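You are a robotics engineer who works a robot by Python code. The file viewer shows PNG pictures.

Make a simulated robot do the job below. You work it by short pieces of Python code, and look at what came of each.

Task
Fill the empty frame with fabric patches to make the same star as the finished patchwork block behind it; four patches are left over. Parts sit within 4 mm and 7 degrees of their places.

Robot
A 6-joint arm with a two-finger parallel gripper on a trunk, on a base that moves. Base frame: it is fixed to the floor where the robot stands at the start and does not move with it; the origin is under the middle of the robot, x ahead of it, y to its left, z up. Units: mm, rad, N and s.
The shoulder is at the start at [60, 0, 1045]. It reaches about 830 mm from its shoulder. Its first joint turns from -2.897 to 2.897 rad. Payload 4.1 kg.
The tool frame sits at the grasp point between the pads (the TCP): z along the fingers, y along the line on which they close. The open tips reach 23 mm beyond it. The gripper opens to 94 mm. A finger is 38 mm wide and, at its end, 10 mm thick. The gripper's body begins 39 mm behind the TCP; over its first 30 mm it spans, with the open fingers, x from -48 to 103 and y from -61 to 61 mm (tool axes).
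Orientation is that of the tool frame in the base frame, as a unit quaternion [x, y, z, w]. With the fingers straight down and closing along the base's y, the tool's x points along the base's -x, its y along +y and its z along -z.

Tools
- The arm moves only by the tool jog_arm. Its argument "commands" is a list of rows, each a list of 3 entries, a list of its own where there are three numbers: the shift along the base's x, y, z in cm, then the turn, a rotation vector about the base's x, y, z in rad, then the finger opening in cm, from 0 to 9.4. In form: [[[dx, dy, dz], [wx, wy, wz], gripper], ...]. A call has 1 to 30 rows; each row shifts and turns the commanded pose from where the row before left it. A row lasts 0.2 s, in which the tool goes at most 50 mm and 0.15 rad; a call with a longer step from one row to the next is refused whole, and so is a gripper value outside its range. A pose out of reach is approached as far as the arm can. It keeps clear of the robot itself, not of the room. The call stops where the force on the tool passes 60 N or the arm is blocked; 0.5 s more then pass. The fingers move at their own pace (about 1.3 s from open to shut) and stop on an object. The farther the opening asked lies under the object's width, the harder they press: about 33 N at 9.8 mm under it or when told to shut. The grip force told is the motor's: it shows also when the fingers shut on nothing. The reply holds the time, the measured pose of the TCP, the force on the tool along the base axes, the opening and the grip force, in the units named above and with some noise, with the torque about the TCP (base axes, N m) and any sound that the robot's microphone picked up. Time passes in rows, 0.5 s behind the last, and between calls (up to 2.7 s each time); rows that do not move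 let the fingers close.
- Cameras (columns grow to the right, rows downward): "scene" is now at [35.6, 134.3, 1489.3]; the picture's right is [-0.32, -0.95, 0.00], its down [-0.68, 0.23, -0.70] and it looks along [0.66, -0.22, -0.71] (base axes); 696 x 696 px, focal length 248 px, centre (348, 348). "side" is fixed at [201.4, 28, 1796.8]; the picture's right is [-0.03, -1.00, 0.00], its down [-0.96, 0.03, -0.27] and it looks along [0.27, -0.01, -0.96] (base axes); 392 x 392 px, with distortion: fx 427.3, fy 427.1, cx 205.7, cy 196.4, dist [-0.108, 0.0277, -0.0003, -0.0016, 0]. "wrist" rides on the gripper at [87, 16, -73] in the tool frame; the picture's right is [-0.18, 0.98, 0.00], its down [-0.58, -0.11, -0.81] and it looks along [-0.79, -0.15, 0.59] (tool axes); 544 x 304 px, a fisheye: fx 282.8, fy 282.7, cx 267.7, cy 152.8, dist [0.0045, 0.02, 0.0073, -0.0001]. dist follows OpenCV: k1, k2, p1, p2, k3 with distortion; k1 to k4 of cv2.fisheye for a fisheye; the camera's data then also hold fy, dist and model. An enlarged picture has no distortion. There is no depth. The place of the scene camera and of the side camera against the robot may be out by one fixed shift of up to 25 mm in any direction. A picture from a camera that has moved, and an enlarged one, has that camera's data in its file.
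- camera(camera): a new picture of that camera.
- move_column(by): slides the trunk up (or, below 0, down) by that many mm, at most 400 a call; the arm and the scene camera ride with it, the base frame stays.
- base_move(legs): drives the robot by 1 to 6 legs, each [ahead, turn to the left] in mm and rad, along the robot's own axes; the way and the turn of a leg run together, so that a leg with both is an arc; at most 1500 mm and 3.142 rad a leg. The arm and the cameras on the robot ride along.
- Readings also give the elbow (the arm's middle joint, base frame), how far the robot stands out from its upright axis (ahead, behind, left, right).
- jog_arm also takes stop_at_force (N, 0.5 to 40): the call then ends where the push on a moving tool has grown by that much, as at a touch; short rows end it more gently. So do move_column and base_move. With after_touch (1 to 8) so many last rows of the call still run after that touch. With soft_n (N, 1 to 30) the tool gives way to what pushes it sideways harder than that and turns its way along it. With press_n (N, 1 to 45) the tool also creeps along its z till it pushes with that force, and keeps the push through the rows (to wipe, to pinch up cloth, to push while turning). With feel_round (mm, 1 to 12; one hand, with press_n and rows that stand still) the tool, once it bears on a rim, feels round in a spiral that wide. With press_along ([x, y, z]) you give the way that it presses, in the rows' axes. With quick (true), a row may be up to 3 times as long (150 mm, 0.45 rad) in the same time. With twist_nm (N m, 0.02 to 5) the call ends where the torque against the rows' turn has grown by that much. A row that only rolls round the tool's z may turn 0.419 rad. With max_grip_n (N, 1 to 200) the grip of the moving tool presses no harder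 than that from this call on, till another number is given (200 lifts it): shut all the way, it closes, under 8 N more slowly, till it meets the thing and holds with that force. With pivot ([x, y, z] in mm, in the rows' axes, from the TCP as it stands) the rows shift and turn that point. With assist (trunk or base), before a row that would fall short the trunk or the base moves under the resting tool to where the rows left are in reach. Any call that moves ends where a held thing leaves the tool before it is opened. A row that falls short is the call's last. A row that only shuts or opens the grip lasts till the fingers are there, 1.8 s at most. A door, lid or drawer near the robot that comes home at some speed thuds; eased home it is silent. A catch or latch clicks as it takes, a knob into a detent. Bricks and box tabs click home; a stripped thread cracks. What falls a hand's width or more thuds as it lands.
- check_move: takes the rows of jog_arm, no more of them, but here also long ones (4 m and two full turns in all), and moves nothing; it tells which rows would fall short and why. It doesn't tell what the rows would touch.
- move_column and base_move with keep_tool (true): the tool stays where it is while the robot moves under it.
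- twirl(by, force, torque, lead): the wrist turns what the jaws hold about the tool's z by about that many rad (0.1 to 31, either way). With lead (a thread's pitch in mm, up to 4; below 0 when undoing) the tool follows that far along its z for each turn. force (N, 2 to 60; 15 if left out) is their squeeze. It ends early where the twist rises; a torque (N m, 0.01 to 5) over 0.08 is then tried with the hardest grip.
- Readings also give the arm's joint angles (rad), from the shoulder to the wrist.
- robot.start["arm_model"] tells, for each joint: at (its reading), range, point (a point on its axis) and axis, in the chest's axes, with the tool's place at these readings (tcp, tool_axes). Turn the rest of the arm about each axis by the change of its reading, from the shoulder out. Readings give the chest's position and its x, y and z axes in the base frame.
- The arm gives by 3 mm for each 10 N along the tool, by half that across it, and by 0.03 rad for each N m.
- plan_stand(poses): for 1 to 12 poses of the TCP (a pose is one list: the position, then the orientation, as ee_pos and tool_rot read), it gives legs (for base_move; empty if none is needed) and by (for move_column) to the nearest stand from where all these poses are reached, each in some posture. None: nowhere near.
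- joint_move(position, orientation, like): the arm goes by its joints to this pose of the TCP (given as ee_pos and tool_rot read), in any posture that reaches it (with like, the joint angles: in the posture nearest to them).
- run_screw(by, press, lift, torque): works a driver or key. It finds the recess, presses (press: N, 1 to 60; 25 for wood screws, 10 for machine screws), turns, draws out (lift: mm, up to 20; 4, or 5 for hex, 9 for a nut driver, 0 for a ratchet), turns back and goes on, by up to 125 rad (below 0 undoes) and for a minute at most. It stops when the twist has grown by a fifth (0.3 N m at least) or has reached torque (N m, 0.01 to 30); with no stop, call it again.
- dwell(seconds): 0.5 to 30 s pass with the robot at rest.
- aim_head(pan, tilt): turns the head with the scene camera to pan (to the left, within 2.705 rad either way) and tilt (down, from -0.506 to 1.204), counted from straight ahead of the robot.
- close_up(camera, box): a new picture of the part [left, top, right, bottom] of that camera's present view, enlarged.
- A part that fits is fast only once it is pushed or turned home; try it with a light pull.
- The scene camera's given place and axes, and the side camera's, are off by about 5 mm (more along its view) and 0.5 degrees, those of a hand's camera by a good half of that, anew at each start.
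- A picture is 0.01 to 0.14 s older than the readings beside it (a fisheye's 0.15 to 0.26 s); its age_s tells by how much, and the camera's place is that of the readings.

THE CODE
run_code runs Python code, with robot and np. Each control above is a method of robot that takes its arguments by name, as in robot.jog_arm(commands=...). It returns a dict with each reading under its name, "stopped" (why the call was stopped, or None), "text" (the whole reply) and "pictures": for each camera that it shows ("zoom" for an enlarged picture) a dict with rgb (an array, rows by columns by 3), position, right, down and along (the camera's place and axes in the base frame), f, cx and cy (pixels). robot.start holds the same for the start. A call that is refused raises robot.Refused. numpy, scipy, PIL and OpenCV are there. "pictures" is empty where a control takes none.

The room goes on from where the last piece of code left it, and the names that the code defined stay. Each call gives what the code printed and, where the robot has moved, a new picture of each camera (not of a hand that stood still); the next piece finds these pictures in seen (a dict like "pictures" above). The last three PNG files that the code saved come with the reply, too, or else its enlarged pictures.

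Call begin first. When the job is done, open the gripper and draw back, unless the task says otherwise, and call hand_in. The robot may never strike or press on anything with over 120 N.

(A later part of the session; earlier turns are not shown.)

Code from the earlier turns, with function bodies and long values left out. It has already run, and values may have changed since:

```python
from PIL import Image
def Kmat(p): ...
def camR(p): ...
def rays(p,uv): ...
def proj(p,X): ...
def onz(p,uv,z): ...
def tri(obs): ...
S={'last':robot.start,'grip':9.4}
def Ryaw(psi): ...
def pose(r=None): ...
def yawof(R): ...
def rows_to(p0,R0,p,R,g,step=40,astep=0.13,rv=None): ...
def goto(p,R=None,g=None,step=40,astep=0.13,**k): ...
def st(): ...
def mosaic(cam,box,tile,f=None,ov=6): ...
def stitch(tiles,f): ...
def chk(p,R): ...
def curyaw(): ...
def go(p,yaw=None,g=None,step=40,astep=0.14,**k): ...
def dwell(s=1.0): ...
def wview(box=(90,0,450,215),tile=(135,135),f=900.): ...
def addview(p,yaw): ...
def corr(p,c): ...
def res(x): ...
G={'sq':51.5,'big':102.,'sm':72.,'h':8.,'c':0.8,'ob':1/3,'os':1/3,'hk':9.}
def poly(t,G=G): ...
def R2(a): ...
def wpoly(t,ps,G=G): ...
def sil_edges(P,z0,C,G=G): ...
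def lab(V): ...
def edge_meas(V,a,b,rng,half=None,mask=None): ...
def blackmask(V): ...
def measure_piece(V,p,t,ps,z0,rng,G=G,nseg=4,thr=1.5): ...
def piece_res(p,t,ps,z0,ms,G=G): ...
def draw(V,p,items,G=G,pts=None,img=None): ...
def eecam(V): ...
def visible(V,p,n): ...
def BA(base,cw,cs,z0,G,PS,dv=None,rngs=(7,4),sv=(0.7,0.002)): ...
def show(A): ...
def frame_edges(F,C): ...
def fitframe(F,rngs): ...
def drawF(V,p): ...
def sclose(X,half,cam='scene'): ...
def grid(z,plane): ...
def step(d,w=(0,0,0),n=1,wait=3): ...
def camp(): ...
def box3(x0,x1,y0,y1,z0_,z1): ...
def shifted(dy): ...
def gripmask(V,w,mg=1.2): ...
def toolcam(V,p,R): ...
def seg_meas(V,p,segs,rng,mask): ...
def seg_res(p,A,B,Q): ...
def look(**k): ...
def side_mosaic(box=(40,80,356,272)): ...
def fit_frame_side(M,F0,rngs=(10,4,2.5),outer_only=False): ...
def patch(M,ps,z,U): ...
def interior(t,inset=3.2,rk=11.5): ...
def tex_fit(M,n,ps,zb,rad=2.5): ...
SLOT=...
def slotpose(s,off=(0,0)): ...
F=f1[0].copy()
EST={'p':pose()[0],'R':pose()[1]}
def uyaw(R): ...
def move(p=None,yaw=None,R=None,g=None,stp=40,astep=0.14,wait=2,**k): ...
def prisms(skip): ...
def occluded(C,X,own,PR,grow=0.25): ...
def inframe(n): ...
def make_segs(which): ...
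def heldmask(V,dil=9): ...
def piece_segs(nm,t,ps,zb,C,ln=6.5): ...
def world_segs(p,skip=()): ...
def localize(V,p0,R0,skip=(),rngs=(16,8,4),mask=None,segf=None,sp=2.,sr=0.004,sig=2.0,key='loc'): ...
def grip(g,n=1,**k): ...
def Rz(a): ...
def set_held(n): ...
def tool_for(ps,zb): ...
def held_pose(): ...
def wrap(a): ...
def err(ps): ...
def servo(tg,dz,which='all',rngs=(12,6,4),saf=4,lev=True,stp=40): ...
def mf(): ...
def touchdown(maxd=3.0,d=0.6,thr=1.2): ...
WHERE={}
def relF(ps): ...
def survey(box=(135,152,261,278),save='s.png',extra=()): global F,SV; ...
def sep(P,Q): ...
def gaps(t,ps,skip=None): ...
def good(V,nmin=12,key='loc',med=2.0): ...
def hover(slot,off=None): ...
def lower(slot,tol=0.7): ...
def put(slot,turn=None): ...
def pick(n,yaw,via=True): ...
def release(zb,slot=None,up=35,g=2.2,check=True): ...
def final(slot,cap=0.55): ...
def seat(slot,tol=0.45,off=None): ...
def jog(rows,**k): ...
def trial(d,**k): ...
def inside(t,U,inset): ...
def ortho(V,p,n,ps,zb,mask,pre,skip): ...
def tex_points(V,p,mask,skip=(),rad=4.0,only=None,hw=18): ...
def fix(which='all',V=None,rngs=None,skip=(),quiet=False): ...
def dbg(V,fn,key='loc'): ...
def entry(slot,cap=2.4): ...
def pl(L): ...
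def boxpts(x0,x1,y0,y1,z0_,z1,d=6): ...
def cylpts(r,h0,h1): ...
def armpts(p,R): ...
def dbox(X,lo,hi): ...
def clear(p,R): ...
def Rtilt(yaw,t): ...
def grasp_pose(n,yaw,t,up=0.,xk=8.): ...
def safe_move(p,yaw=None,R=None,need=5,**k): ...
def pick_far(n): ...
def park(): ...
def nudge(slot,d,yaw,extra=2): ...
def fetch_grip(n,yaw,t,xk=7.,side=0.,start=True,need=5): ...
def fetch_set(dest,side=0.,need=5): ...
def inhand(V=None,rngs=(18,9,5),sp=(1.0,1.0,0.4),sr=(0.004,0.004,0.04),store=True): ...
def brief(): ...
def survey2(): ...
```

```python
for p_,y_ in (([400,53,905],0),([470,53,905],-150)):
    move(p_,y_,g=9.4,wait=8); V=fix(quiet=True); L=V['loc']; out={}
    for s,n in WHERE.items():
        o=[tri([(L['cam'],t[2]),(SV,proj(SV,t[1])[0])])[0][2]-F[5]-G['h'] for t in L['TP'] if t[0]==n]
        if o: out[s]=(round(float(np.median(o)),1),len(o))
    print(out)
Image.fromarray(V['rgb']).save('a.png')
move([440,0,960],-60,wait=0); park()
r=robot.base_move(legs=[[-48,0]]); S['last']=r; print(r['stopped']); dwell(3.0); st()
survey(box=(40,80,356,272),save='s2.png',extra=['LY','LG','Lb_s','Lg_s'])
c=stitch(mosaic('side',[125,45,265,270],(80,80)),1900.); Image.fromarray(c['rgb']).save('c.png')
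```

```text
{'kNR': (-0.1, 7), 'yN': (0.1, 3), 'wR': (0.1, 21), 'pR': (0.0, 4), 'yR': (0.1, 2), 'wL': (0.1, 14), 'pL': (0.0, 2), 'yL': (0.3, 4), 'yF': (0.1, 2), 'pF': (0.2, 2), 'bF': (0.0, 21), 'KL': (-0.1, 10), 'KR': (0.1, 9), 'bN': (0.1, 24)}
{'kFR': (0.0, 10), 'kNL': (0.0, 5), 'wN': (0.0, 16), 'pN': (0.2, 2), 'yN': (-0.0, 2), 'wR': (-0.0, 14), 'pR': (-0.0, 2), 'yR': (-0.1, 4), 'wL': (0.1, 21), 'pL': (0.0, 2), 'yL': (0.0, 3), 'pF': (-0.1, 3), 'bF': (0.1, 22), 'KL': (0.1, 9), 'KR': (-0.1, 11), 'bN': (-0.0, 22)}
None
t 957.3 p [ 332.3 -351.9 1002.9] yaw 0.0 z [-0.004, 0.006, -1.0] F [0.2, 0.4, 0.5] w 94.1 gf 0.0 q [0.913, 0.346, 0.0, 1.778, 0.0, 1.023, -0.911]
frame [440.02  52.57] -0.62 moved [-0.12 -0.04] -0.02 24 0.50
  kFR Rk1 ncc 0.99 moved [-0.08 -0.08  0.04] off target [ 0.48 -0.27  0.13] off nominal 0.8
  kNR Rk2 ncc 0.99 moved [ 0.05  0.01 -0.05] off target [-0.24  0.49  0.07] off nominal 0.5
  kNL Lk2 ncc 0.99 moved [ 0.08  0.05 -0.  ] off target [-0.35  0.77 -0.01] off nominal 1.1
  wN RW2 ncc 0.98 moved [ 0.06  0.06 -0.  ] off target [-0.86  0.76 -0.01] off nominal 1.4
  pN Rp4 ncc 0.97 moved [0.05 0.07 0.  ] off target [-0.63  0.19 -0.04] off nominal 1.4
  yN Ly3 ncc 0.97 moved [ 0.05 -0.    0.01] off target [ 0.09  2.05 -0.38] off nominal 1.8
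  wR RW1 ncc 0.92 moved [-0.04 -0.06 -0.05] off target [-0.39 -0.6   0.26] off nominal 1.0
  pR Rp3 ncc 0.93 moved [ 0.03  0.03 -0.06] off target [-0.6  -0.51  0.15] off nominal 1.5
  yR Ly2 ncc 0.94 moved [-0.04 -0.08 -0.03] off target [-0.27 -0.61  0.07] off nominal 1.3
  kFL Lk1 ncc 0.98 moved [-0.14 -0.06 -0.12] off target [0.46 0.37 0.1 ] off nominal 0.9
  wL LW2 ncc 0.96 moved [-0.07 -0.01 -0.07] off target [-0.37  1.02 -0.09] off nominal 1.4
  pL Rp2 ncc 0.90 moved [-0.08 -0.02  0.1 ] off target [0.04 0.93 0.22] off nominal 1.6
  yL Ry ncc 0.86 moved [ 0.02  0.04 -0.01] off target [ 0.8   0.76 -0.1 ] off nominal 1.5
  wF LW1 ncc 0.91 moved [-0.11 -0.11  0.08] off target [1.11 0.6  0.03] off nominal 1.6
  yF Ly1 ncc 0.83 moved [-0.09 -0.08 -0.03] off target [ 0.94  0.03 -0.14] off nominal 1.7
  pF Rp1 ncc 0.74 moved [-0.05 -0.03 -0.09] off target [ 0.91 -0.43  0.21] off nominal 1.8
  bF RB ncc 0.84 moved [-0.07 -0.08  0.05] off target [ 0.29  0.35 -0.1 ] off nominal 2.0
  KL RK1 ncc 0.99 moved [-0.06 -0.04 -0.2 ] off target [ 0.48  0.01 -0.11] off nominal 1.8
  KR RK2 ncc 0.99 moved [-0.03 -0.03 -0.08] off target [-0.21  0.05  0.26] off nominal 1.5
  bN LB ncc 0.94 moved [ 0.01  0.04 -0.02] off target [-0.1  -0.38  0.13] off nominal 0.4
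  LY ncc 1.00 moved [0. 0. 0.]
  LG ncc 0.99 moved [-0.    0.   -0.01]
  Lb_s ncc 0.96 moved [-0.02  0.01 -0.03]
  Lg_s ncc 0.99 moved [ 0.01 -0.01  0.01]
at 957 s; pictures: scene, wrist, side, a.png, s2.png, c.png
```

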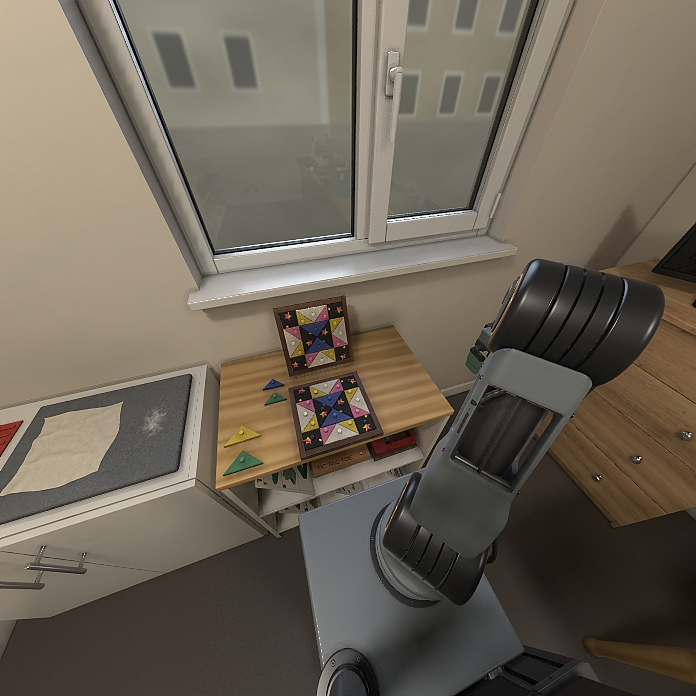

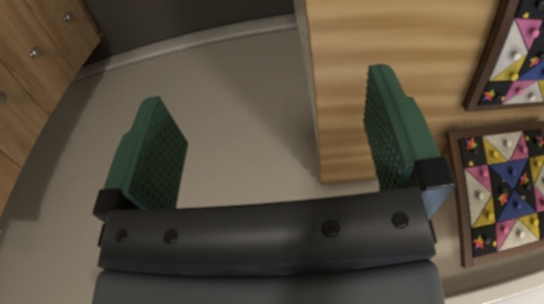

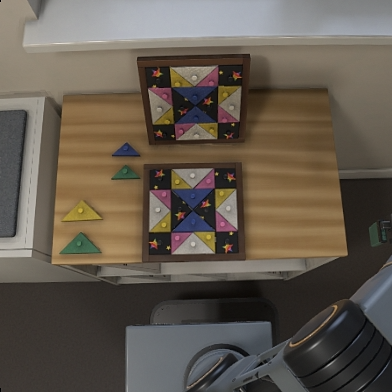

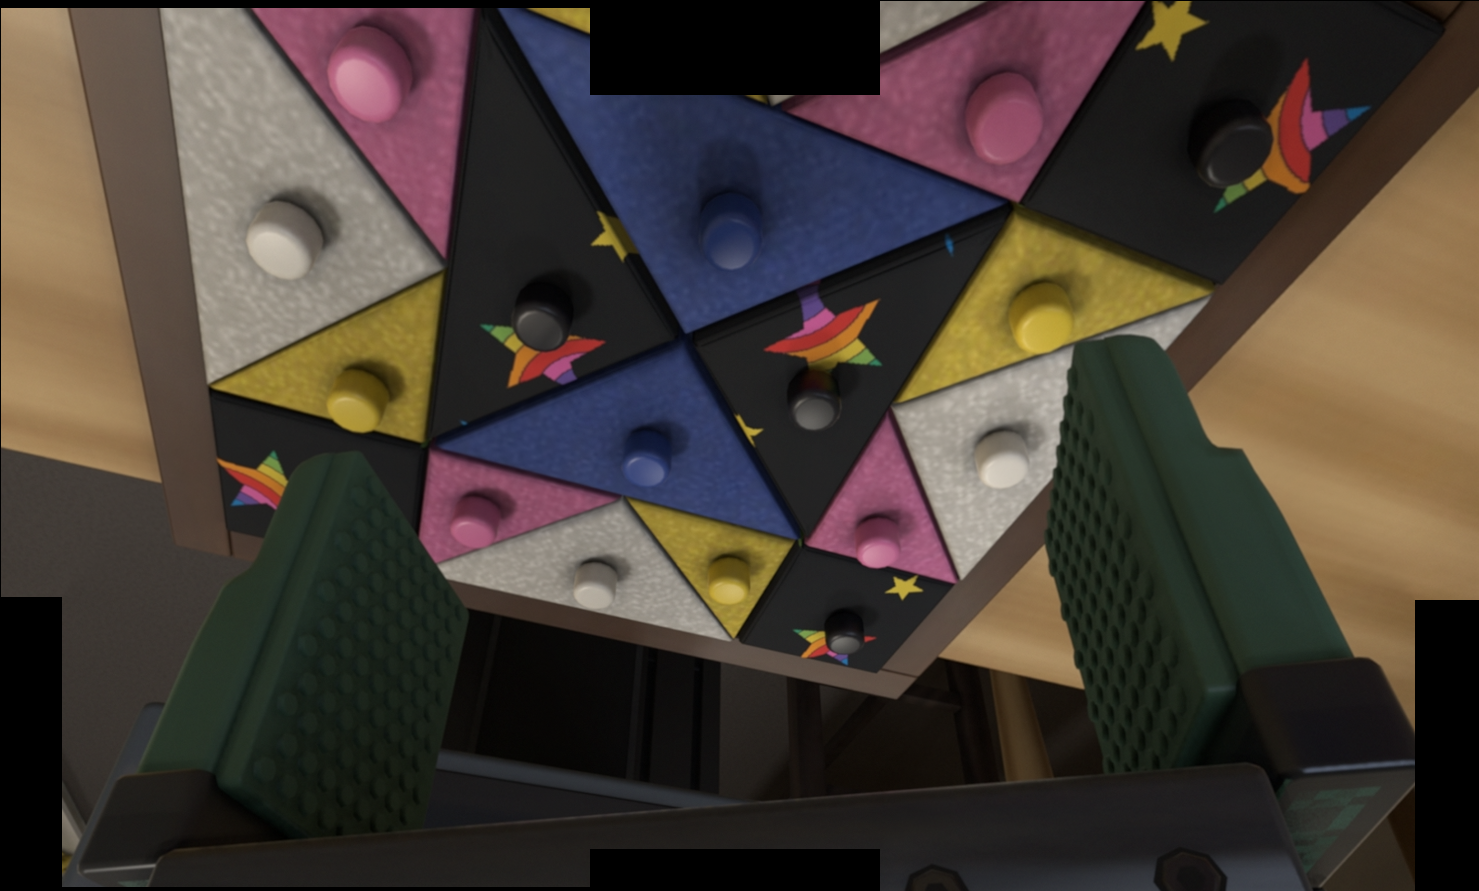

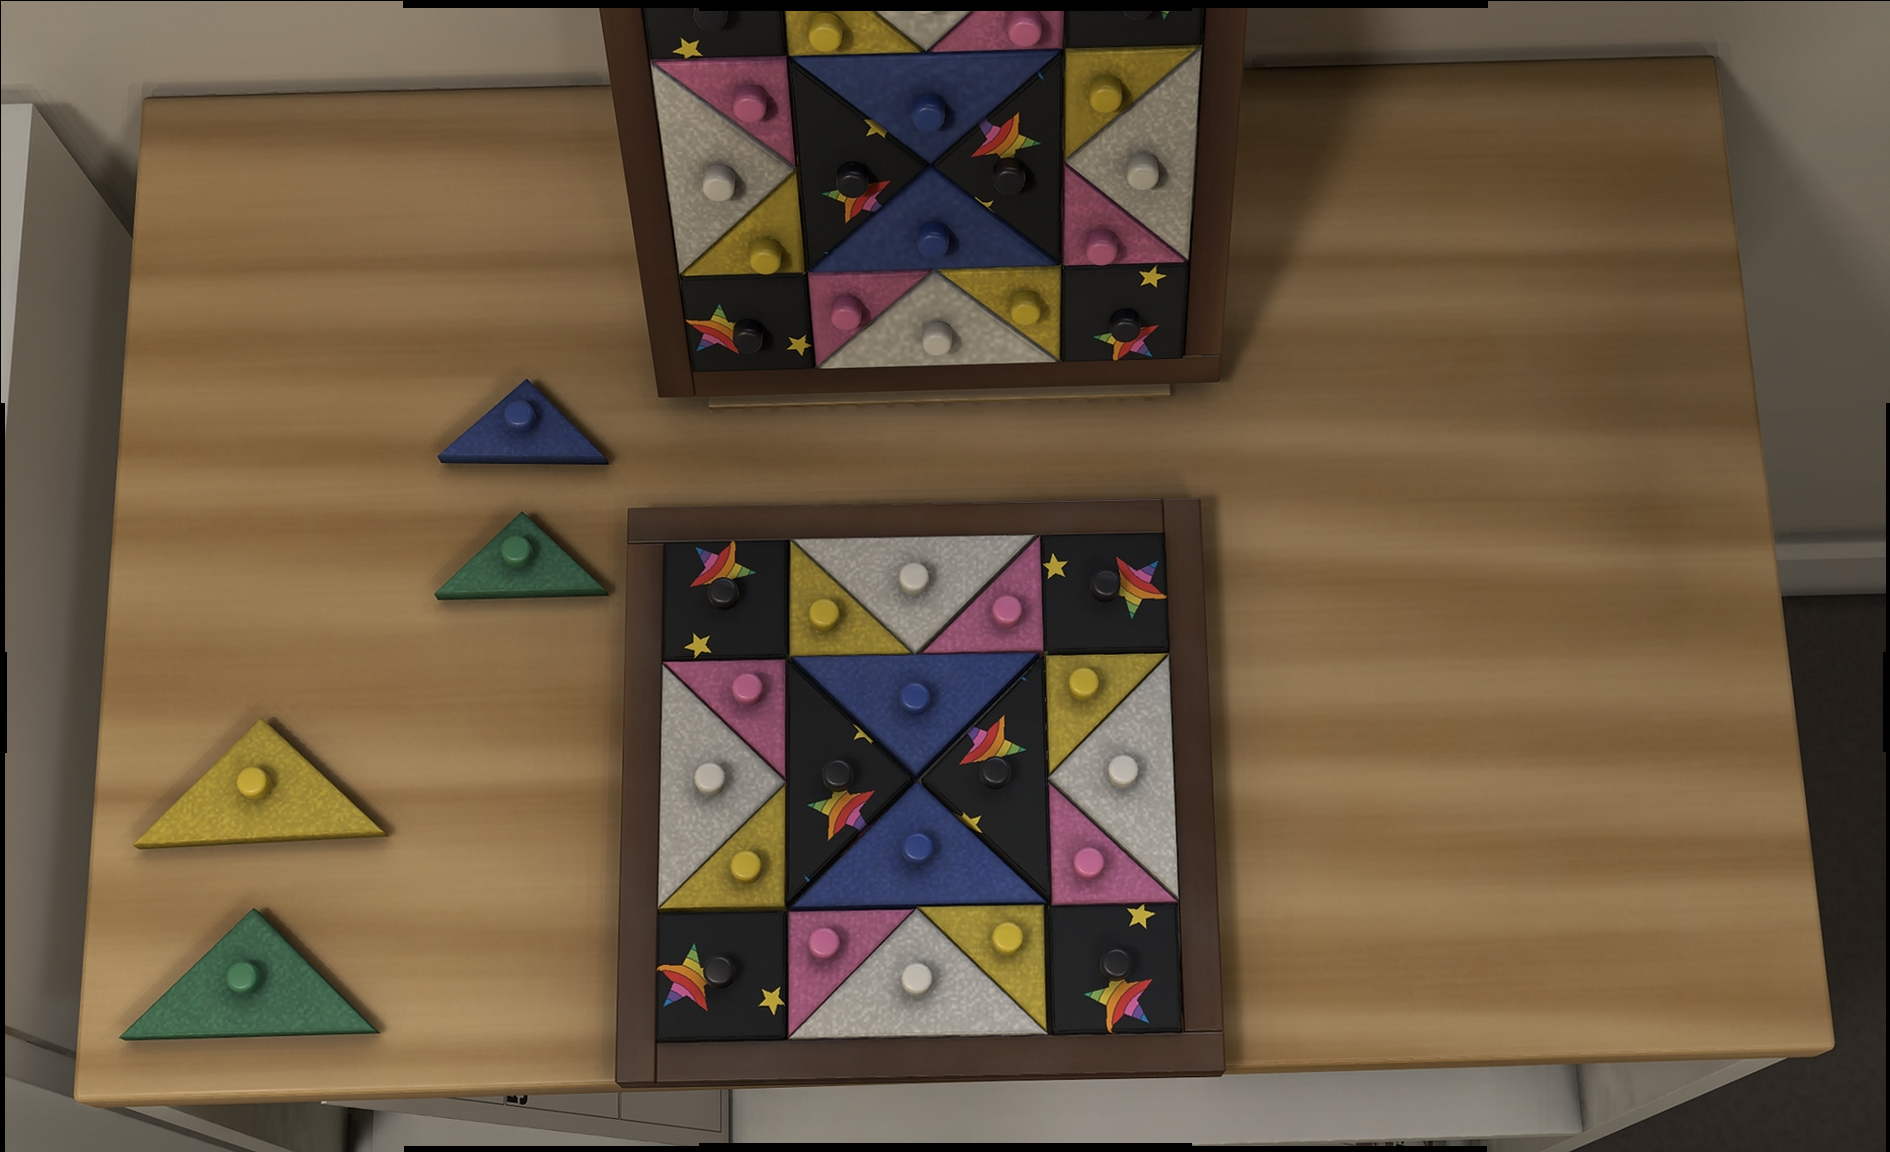

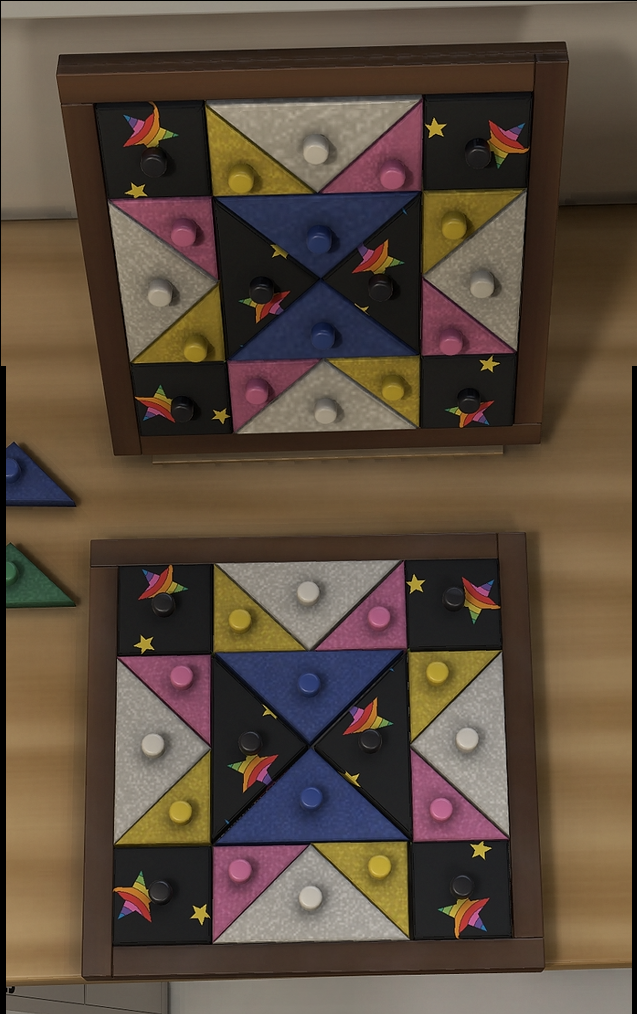

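Request:
hand_in()

```text
Handed in.
```

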